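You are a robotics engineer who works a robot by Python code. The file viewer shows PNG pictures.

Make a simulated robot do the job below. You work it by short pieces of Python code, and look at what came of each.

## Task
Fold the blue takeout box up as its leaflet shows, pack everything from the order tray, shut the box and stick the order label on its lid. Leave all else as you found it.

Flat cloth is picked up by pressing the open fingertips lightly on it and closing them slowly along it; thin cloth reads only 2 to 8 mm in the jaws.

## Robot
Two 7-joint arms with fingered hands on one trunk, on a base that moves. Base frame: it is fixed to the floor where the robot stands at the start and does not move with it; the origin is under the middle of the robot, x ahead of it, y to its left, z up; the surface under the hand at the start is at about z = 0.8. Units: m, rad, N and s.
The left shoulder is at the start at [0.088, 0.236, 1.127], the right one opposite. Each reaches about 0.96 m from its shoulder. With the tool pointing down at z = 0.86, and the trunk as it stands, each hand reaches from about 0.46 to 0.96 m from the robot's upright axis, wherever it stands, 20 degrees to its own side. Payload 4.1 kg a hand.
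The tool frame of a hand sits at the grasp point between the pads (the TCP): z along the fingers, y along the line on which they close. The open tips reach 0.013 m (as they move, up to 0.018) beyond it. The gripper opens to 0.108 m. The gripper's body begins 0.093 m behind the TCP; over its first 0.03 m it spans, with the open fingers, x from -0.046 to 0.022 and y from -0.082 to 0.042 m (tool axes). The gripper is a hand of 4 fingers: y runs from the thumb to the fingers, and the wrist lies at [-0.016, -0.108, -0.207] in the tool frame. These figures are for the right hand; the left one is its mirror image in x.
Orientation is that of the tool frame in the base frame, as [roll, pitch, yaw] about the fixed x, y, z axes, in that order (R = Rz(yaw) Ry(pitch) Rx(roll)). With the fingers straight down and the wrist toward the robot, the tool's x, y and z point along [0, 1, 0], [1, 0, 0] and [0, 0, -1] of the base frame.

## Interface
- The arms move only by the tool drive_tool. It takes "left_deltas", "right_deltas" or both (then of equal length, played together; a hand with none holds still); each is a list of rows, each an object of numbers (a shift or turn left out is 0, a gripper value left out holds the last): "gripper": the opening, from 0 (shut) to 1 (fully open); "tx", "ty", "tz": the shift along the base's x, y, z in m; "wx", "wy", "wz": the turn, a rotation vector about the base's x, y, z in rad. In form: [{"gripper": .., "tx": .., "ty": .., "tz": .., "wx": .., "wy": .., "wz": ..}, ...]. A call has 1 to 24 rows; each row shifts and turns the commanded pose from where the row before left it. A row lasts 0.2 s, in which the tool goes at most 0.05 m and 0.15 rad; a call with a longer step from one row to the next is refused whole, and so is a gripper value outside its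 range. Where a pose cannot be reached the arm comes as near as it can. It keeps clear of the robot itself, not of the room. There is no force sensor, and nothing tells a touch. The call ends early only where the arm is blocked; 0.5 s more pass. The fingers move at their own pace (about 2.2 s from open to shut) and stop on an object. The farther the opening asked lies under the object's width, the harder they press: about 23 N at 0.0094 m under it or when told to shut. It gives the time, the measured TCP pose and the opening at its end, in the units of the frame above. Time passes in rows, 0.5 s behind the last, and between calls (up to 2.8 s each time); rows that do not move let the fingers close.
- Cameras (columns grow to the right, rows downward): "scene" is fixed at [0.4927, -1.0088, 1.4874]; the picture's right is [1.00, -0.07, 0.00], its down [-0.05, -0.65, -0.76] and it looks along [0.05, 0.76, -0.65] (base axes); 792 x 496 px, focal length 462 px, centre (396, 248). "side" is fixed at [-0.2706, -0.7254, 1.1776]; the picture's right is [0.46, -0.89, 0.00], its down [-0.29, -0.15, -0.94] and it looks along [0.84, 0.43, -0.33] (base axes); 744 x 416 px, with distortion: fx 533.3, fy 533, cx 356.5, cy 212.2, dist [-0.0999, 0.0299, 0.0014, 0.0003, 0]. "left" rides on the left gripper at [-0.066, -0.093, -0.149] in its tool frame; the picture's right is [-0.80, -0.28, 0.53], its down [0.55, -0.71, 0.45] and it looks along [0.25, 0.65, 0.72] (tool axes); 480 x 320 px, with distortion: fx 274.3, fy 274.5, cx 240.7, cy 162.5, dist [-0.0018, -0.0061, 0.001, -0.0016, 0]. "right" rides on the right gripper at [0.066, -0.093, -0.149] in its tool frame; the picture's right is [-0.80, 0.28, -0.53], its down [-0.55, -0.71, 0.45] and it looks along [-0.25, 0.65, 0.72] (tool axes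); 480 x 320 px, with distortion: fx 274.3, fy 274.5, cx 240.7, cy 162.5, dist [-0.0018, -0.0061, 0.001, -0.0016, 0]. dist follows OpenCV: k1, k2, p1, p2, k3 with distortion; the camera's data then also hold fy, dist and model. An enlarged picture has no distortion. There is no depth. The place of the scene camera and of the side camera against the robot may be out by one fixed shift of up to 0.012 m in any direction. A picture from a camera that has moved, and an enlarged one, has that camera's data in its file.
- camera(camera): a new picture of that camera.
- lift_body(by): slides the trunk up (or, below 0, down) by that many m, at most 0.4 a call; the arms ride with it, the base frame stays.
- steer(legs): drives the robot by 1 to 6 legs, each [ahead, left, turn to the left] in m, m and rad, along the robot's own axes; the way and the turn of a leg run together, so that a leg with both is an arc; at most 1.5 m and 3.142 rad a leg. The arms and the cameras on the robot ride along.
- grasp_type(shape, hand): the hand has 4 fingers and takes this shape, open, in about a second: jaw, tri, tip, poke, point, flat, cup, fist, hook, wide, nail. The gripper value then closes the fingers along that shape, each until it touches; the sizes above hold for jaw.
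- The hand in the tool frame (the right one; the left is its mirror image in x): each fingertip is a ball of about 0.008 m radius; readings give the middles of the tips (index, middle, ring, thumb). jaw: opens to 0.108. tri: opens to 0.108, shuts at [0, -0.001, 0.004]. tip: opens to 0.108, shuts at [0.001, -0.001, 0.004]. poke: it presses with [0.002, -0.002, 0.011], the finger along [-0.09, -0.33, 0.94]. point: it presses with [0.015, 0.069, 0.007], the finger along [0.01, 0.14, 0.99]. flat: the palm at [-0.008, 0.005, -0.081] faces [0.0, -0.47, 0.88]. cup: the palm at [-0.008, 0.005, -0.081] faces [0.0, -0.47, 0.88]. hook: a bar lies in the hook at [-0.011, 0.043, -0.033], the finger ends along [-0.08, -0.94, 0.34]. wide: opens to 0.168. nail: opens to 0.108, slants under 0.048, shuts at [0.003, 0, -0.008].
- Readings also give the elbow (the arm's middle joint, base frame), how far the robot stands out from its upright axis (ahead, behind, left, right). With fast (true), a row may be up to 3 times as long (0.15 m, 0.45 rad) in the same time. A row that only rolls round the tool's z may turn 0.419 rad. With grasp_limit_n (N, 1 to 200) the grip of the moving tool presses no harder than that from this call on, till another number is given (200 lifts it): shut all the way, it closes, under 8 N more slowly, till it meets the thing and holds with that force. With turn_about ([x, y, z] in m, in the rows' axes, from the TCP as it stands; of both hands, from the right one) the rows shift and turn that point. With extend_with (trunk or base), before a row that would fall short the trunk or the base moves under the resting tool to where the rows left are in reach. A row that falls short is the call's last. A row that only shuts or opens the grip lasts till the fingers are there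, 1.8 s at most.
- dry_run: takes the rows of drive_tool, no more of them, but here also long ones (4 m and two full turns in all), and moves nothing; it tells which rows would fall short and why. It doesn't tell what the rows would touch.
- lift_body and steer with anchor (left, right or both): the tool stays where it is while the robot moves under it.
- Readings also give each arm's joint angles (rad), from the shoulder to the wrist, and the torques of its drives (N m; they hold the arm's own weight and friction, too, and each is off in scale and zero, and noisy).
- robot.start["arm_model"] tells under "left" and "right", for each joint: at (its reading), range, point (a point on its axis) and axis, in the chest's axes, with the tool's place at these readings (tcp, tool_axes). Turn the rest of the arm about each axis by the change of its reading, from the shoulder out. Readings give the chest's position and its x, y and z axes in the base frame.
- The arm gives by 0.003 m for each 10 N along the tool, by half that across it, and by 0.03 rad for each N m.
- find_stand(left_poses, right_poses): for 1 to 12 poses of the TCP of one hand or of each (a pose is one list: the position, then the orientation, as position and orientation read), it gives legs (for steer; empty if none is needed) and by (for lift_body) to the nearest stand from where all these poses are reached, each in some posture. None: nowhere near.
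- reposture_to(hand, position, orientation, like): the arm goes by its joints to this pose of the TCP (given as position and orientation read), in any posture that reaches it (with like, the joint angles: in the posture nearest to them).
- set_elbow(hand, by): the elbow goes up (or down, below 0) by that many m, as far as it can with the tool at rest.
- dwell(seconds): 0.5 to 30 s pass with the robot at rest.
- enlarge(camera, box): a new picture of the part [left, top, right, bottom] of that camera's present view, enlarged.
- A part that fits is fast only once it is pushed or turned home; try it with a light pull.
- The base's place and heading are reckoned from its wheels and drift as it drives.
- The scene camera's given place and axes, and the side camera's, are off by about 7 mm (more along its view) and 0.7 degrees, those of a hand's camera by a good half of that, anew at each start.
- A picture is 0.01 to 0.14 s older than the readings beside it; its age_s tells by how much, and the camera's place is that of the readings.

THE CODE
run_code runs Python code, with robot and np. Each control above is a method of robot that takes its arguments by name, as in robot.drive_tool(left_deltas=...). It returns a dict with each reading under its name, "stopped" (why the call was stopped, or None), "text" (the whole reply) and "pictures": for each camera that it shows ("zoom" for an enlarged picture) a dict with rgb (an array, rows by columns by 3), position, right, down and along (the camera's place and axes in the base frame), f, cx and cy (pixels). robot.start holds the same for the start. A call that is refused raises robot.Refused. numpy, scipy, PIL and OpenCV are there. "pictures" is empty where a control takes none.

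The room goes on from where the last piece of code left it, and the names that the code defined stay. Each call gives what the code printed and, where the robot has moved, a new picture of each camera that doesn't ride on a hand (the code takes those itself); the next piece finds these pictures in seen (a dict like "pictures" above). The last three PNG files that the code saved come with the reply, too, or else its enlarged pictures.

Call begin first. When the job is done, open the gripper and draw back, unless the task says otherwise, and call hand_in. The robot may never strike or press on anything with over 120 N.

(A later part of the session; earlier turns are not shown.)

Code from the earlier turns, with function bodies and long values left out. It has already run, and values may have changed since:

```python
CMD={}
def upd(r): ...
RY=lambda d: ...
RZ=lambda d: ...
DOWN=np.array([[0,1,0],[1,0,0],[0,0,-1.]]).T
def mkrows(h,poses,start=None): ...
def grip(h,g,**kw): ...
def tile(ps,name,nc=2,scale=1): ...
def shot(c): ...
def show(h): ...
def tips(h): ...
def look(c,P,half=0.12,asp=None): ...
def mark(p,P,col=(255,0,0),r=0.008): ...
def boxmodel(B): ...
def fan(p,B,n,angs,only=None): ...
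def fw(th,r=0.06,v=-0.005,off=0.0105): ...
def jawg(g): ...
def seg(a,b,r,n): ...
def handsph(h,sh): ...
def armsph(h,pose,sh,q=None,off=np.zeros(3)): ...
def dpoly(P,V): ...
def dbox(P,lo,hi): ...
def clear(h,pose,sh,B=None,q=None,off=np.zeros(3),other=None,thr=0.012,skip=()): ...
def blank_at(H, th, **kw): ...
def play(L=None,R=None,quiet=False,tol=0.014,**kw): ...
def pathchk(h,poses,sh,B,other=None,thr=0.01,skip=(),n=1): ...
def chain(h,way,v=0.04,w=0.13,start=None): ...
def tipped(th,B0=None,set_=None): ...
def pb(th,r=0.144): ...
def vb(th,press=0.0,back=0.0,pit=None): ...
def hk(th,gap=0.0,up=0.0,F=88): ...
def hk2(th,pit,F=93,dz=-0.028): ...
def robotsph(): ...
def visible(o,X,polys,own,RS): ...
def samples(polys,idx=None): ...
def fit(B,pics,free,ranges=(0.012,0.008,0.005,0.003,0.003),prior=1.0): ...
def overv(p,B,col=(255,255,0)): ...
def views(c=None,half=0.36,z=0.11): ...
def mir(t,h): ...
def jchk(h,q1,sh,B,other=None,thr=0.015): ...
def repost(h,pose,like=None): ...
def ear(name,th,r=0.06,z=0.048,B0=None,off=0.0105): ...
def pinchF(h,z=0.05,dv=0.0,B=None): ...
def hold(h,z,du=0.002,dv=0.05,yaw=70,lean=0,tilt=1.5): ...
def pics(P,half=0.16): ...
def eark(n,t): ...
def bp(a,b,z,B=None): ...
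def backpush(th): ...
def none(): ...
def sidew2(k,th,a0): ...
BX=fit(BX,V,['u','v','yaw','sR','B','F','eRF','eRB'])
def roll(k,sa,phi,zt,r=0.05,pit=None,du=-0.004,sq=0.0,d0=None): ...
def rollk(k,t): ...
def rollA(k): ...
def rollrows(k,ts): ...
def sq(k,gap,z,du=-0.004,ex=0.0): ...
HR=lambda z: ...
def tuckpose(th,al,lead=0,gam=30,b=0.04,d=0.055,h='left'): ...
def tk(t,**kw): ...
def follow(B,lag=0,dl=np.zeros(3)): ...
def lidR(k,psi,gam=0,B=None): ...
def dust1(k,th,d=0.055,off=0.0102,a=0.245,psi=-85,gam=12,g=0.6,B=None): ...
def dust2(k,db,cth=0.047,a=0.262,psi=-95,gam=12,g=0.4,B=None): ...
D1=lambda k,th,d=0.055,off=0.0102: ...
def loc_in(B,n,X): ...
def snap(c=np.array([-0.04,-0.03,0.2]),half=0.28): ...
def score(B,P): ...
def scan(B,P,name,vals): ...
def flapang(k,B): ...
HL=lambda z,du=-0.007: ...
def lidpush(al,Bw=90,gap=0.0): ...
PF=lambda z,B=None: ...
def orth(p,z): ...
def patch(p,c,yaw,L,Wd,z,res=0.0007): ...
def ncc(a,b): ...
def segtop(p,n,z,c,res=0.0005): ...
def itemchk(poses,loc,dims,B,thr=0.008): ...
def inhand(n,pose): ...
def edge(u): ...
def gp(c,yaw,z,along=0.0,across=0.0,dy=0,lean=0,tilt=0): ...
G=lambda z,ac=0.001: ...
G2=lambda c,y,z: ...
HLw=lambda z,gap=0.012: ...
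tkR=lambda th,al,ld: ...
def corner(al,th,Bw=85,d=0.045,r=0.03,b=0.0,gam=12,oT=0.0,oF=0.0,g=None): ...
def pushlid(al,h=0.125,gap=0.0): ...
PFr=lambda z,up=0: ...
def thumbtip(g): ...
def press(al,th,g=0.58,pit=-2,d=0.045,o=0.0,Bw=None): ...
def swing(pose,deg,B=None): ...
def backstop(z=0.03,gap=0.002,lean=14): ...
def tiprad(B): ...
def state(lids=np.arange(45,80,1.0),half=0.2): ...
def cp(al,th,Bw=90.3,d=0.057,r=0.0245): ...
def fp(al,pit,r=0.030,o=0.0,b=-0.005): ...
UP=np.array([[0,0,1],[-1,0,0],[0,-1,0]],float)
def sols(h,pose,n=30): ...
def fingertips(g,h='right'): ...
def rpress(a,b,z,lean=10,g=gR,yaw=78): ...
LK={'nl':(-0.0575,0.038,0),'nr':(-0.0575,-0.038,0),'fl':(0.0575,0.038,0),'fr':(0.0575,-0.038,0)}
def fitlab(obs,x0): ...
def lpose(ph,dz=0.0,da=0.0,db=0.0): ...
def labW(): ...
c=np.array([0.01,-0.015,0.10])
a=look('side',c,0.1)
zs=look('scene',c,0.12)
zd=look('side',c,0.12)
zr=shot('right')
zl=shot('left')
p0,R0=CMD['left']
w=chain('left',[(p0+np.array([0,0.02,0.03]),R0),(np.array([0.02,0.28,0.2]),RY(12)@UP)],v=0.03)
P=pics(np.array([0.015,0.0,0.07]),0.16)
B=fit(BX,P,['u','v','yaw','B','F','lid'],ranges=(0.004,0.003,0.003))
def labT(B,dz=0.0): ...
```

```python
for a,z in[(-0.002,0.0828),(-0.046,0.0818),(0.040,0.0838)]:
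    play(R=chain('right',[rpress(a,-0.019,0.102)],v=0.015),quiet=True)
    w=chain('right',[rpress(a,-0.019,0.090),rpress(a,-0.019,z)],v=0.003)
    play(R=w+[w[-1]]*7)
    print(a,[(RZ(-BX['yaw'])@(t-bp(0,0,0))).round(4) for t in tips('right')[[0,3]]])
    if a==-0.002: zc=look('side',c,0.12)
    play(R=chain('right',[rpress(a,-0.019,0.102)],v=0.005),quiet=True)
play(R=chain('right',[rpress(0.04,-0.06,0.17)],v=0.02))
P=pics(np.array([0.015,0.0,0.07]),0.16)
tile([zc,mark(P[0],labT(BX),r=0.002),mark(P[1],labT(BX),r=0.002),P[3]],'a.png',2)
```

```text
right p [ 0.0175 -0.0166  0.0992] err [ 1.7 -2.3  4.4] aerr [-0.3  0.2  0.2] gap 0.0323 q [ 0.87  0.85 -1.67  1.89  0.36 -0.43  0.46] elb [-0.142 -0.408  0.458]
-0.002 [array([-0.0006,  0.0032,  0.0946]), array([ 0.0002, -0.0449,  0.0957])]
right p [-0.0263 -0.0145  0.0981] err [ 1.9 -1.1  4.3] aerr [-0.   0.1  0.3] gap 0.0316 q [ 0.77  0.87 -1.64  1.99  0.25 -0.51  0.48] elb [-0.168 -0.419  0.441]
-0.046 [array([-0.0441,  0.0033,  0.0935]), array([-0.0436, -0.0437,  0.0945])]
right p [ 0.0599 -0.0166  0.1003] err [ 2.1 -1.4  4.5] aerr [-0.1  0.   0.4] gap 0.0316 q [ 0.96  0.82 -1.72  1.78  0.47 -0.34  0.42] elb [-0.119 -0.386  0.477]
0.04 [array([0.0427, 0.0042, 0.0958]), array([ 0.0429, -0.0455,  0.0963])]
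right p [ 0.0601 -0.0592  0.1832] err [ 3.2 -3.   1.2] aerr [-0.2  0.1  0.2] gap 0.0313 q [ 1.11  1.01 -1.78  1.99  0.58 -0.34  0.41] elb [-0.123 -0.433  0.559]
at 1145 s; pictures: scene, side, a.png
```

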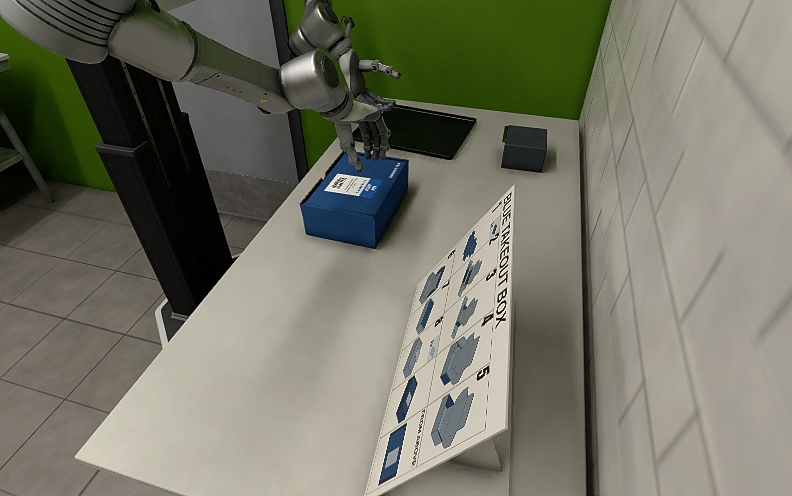

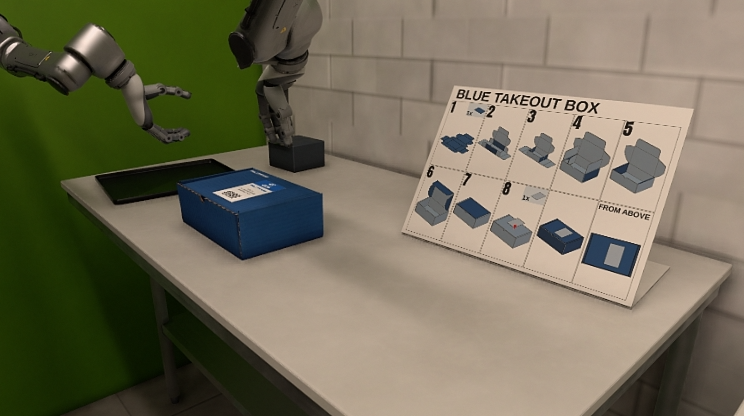

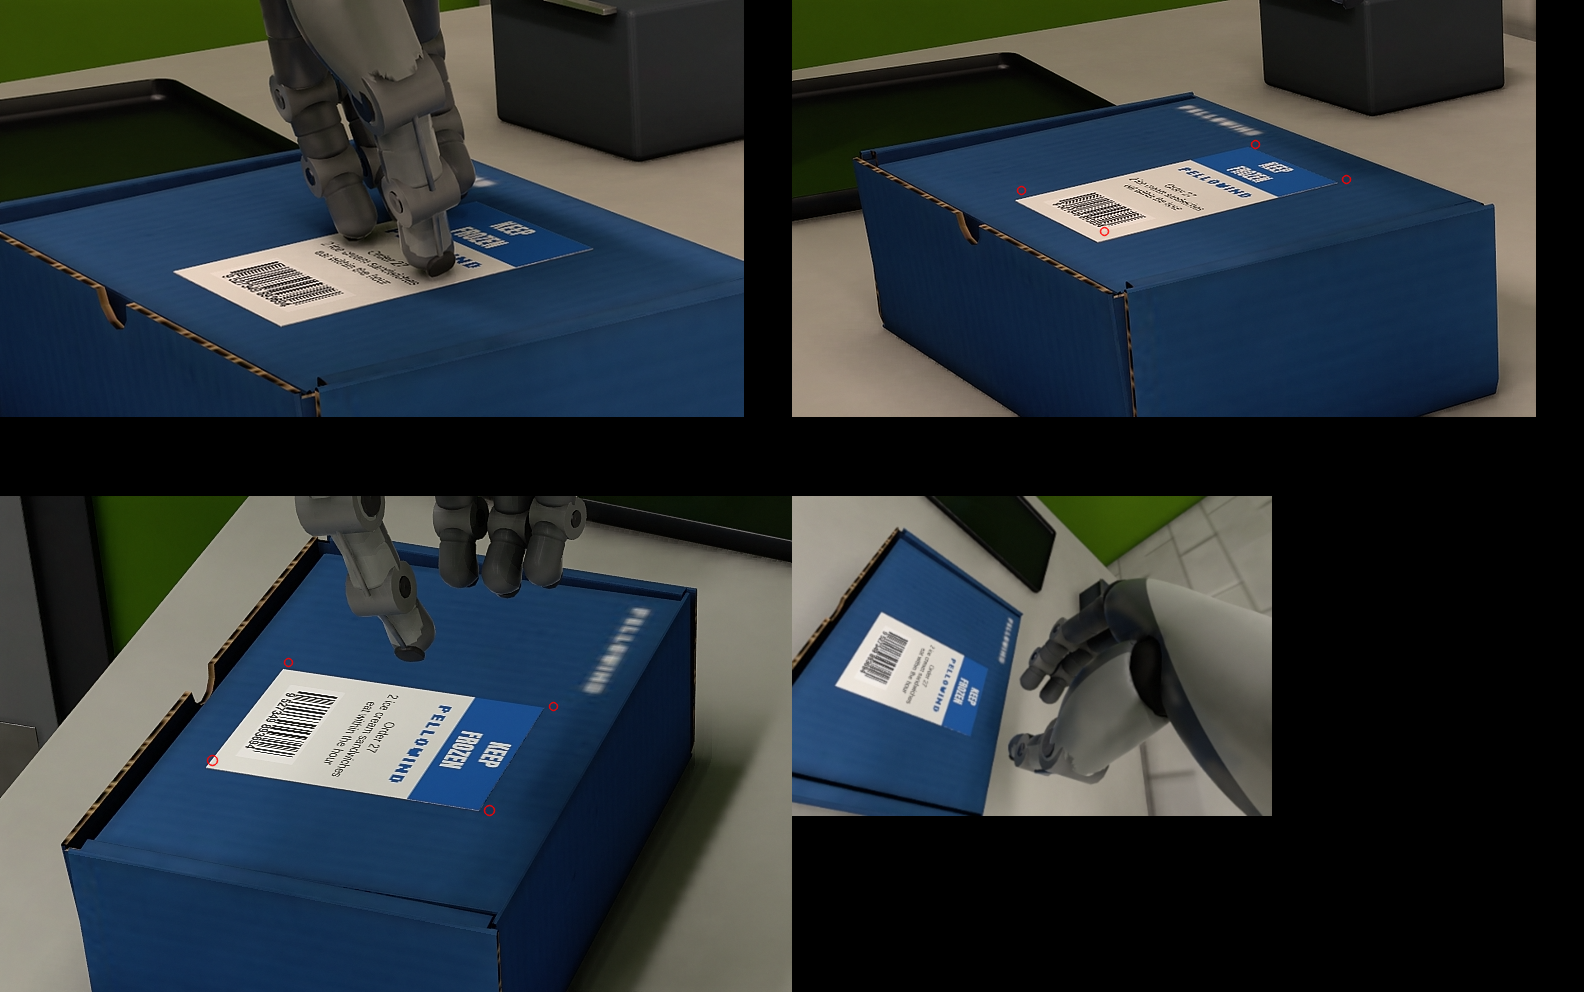

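```python
ref=look('scene',np.array([0.015,-0.015,0.085]),0.11)
play(R=chain('right',[rpress(-0.002,0.020,0.102)],v=0.015),quiet=True)
play(R=chain('right',[rpress(-0.002,0.020,0.090),rpress(-0.002,0.020,0.0842)],v=0.003))
t0=tips('right'); 
grip('right',0.24,grasp_limit_n=15); upd(robot.dwell(seconds=0.8))
t1=tips('right'); print([(RZ(-BX['yaw'])@(t-bp(0,0,0))).round(4) for t in np.r_[t0[[0,3]],t1[[0,3]]]])
play(R=chain('right',[rpress(-0.002,0.020,0.102)],v=0.005),quiet=True)
w=chain('right',[rpress(0.04,-0.06,0.17)],v=0.02); w[1]=w[1]+(0.3,); play(R=w)
aft=look('scene',np.array([0.015,-0.015,0.085]),0.11)
A=np.asarray(ref['rgb']).astype(int); Bq=np.asarray(aft['rgb']).astype(int)
df=dict(aft,rgb=np.clip(np.abs(A-Bq)*3,0,255).astype(np.uint8))
tile([ref,aft,df],'a.png',2)
```

```text
right p [0.0196 0.0219 0.0987] err [ 2.9 -2.8  2.5] aerr [-0.2  0.   0.3] gap 0.0322 q [ 0.88  0.76 -1.67  1.86  0.34 -0.48  0.5 ] elb [-0.127 -0.377  0.448]
right p [0.0182 0.0231 0.1002] err [ 1.6 -1.6  4. ] aerr [-0.1  0.   0.2] gap 0.0232 q [ 0.88  0.76 -1.67  1.86  0.34 -0.48  0.5 ] elb [-0.127 -0.377  0.448]
[array([0.0016, 0.0418, 0.0941]), array([ 0.0006, -0.008 ,  0.0951]), array([0.0012, 0.0422, 0.0946]), array([ 0.001 , -0.0047,  0.096 ])]
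right p [ 0.0588 -0.0575  0.1844] err [ 1.9 -1.3  2.4] aerr [-0.   0.1  0.4] gap 0.031 q [ 1.11  1.01 -1.77  2.    0.57 -0.35  0.41] elb [-0.125 -0.428  0.558]
at 1153 s; pictures: scene, side, a.png
```

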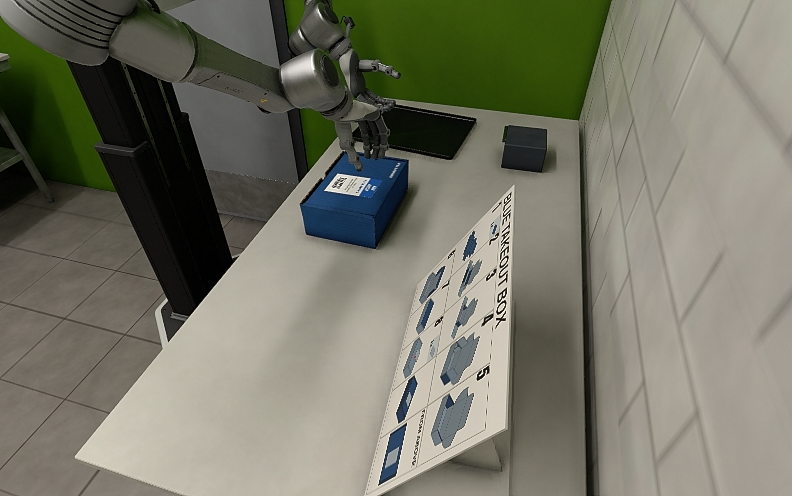

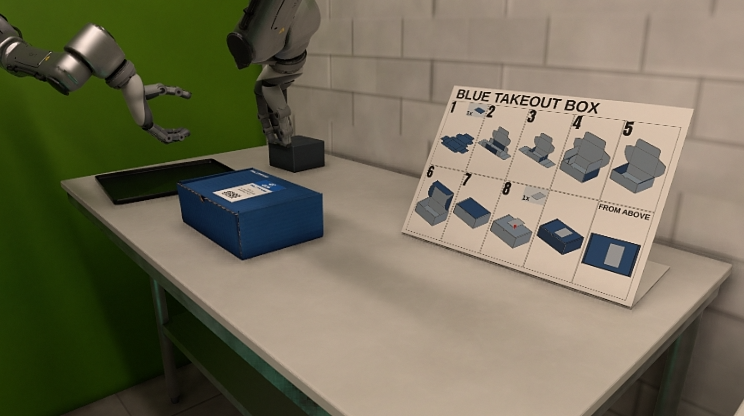

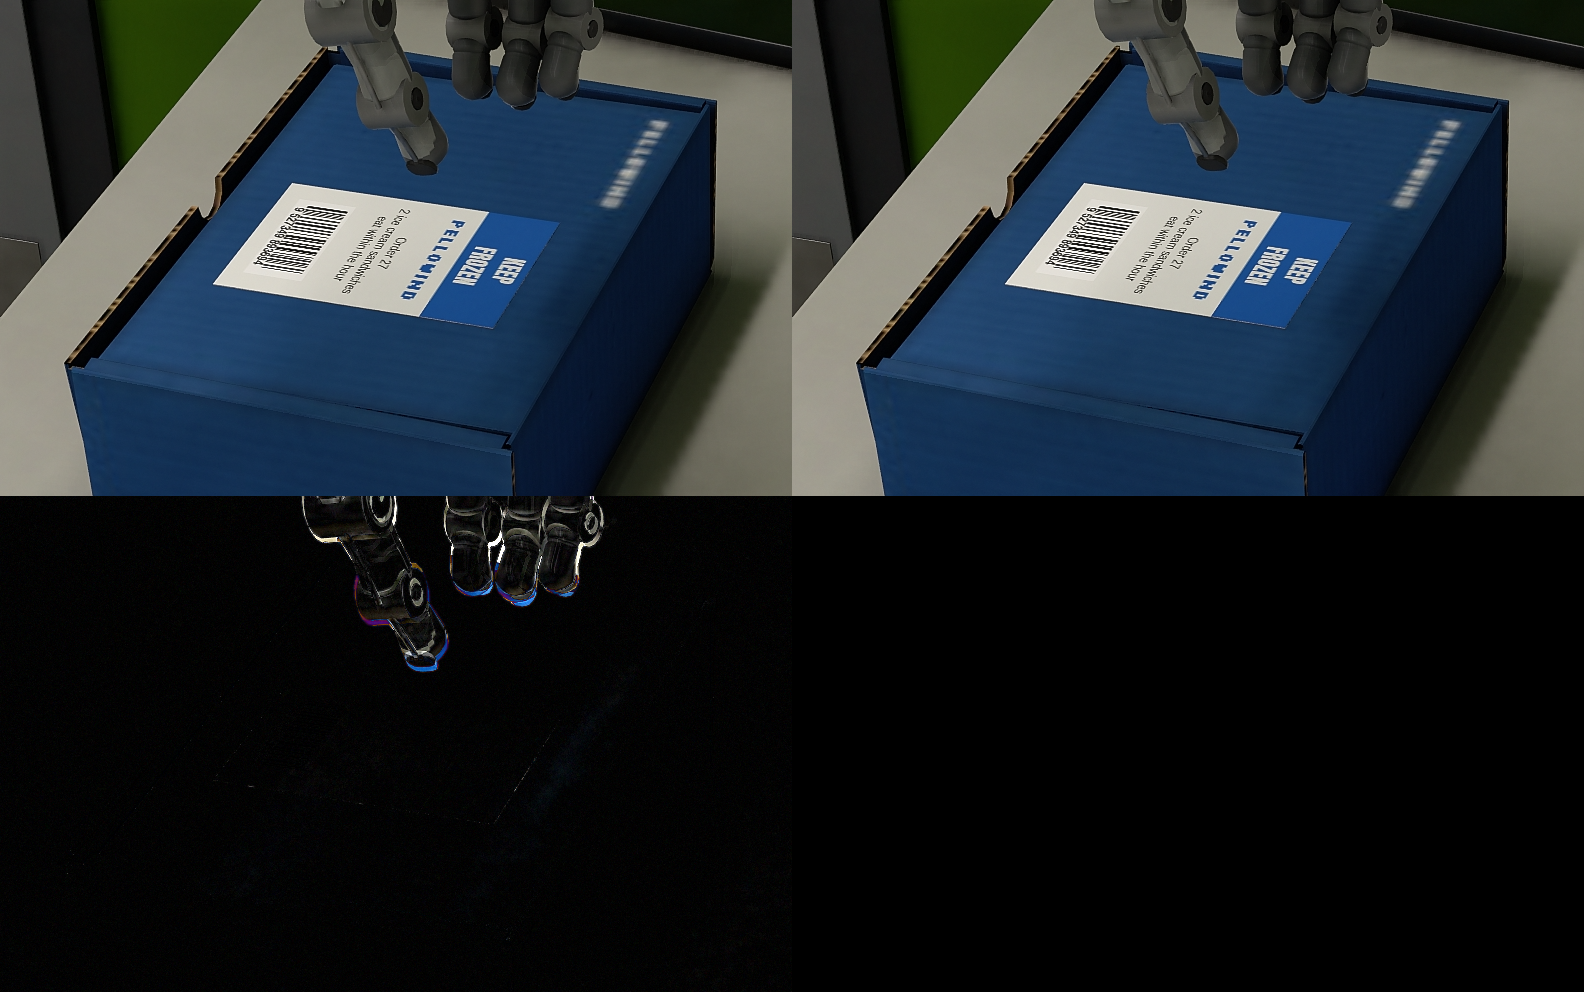

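```python
R0=CMD['right'][1]
wR=chain('right',[(np.array([0.02,-0.16,0.24]),RZ(-25)@R0),(np.array([-0.04,-0.30,0.25]),RZ(20)@RY(-20)@DOWN)],v=0.03); wR[1]=wR[1]+(1.0,)
wL=chain('left',[(np.array([0.03,0.40,0.27]),RY(8)@UP)],v=0.03); wL[0]=wL[0]+(1.0,)
pathchk('right',[w[:2] for w in wR],'jaw',BX,thr=0.03); pathchk('left',[w[:2] for w in wL],'jaw',BX,thr=0.03)
t1=robot.dry_run(right_deltas=mkrows('right',wR))['text']; t2=robot.dry_run(left_deltas=mkrows('left',wL))['text']; print(t1[:160]); print(t2[:160])
if 'every row' in t1: play(R=wR,grasp_limit_n=200)
if 'every row' in t2: play(L=wL,grasp_limit_n=200)
upd(robot.dwell(seconds=10))
s1=shot('scene'); s0=robot.start['pictures']['scene']
A=np.asarray(s0['rgb']).astype(float); Bq=np.asarray(s1['rgb']).astype(float)
tile([dict(s1,rgb=((A+Bq)/2).astype(np.uint8)),look('scene',np.array([0.015,0,0.06]),0.17),look('side',np.array([0.015,0,0.05]),0.19),look('scene',np.array([0.1,0.42,0.0]),0.33)],'a.png',2)
```

```text
10 e 0.000 m 0.33 [-0.29  1.4  -0.54  2.18 -0.43 -0.35  1.54] []
4 e 0.000 m 0.19 [ 0.27  1.26 -1.08  2.32 -0.07 -1.06 -1.63] []
every row is in reach
right fingertips at the last pose, as now bent (base frame): [[0.346, -0.347, 1.053], [0.345, -0.366, 1.054], [0.344, -0.384, 1.057], [0.2
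every row is in reach
left fingertips at the last pose, as now bent (base frame): [[0.642, 0.282, 1.028], [0.634, 0.265, 1.027], [0.624, 0.25, 1.028], [0.645, 0
right p [-0.0344 -0.3058  0.2483] err [ 5.6 -5.8 -1.7] aerr [-0.1  0.   0.2] gap 0.1068 q [-0.26  1.44 -0.56  2.17 -0.49 -0.33  1.64] elb [-0.441 -0.561  0.547]
left p [0.0283 0.399  0.2701] err [-1.7 -1.   0.1] aerr [ 0.1  0.  -0. ] gap 0.1067 q [ 0.25  1.25 -1.06  2.33 -0.07 -1.06 -1.64] elb [-0.353  0.651  0.483]
at 1167 s; pictures: scene, side, a.png
```

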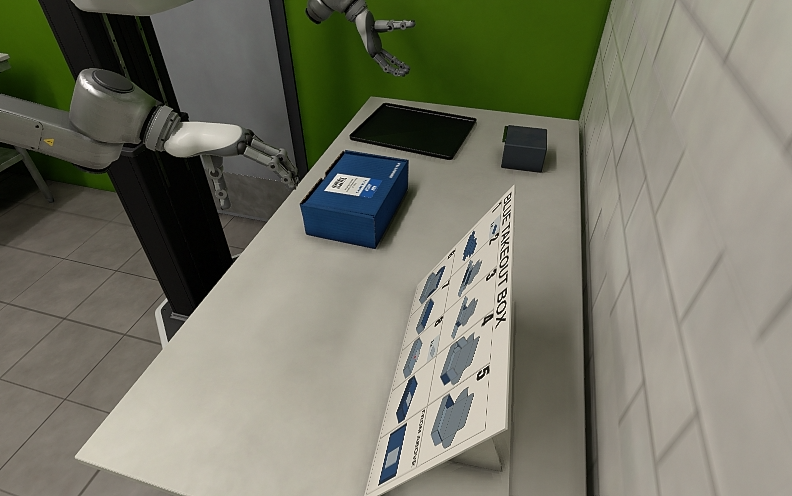

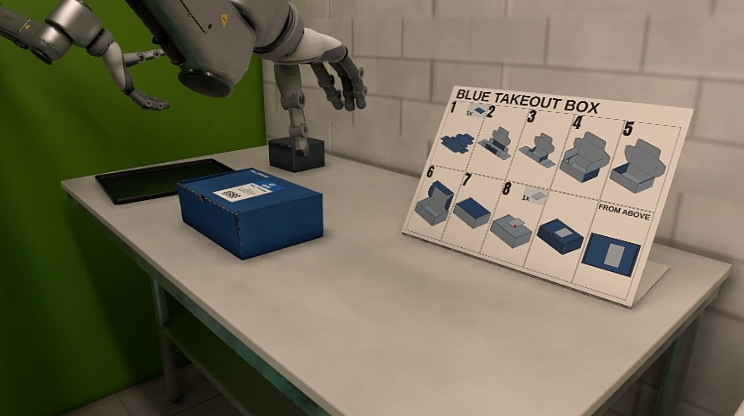

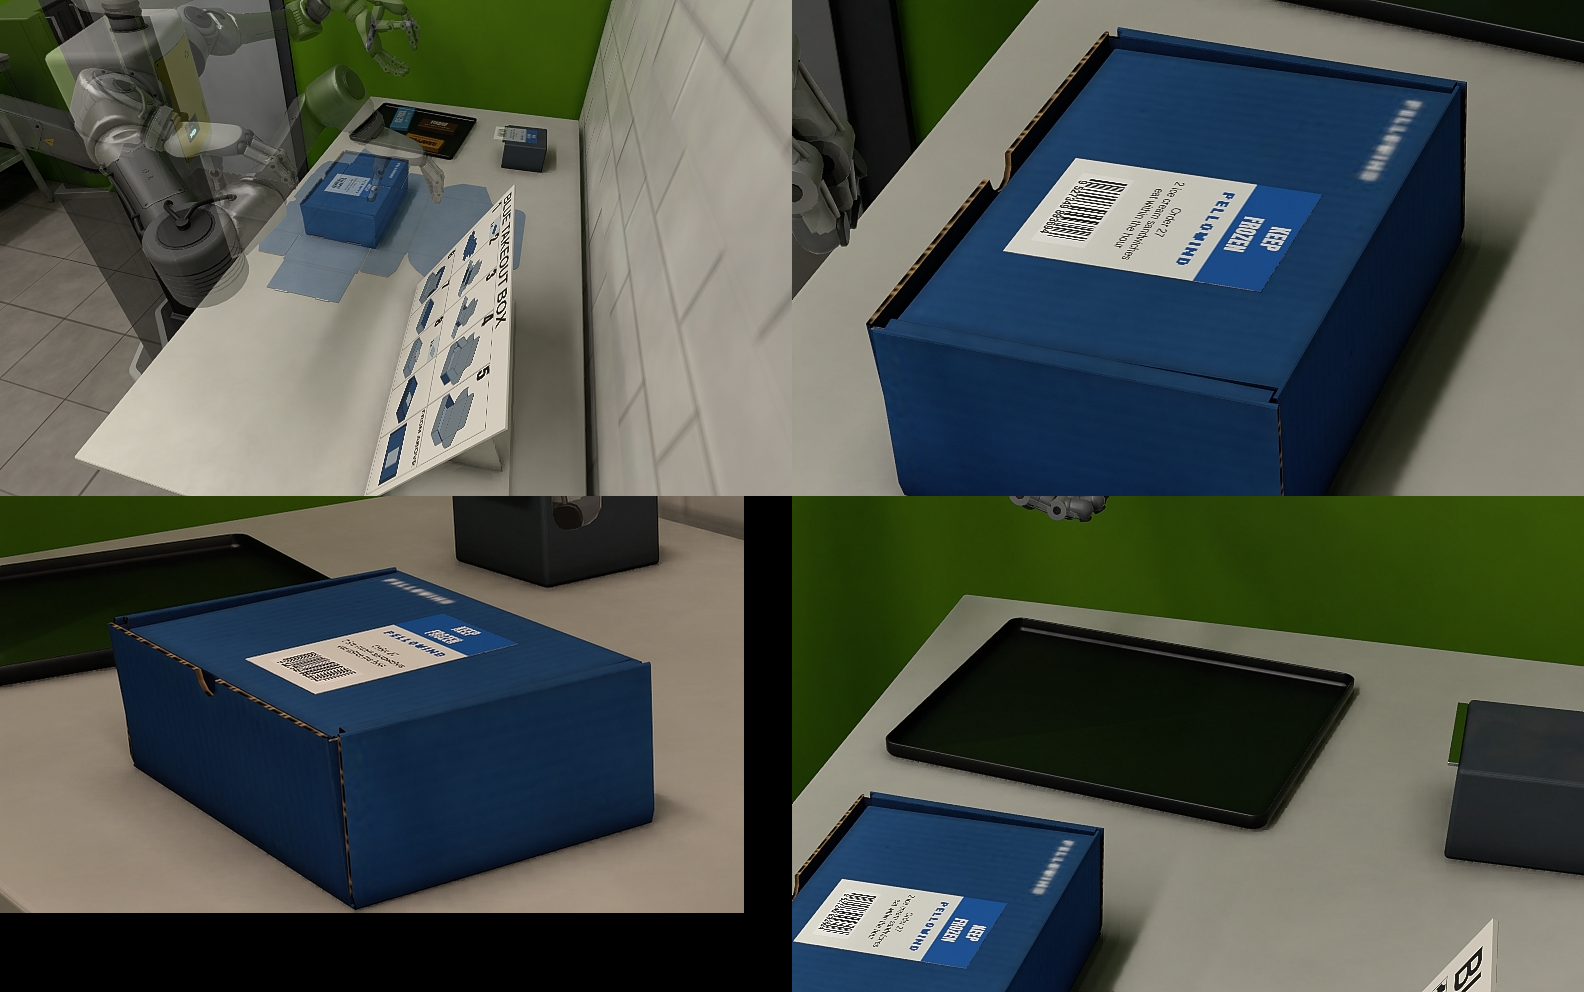

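```python
w=chain('right',[(np.array([-0.03,-0.26,0.22]),RZ(15)@RY(-15)@DOWN)],v=0.01)
pathchk('right',w,'jaw',BX,thr=0.06)
play(R=w); upd(robot.dwell(seconds=2)); show('right'); show('left')
```

```text
5 e 0.000 m 0.27 [ 0.02  1.35 -0.89  2.24 -0.29 -0.65  1.47] []
right p [-0.0264 -0.2623  0.2203] err [ 3.6 -2.3  0.3] aerr [0.2 0.1 0.1] gap 0.1068 q [ 0.03  1.37 -0.91  2.23 -0.31 -0.63  1.51] elb [-0.388 -0.553  0.514]
right p [-0.0267 -0.2625  0.2205] err [ 3.3 -2.5  0.5] aerr [0.2 0.1 0.2] gap 0.1068 q [ 0.03  1.37 -0.9   2.23 -0.31 -0.63  1.51] elb [-0.388 -0.553  0.514]
left p [0.0283 0.3993 0.2704] err [-1.7 -0.7  0.4] aerr [ 0.2 -0.1  0.1] gap 0.1067 q [ 0.24  1.25 -1.06  2.33 -0.08 -1.06 -1.64] elb [-0.355  0.652  0.483]
at 1171 s; pictures: scene, side
```

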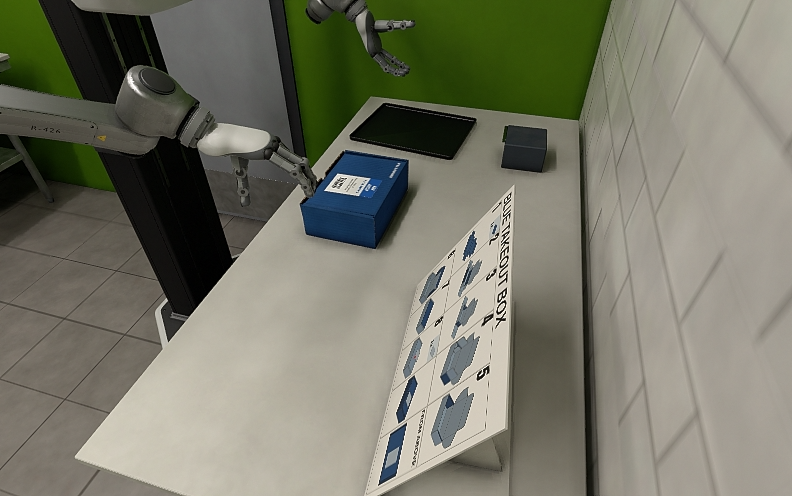

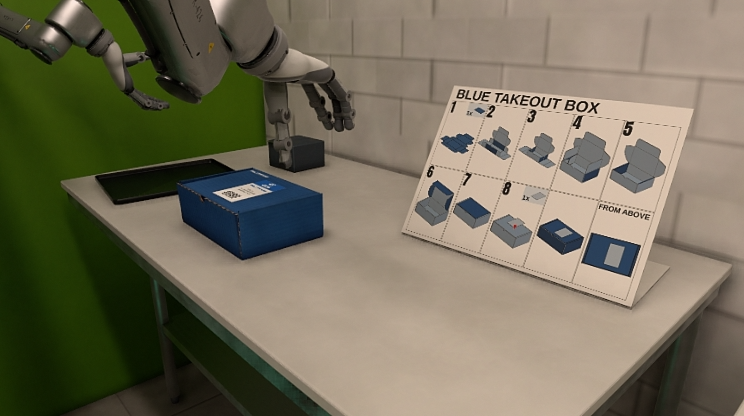

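Request:
hand_in()

```text
Handed in.
```

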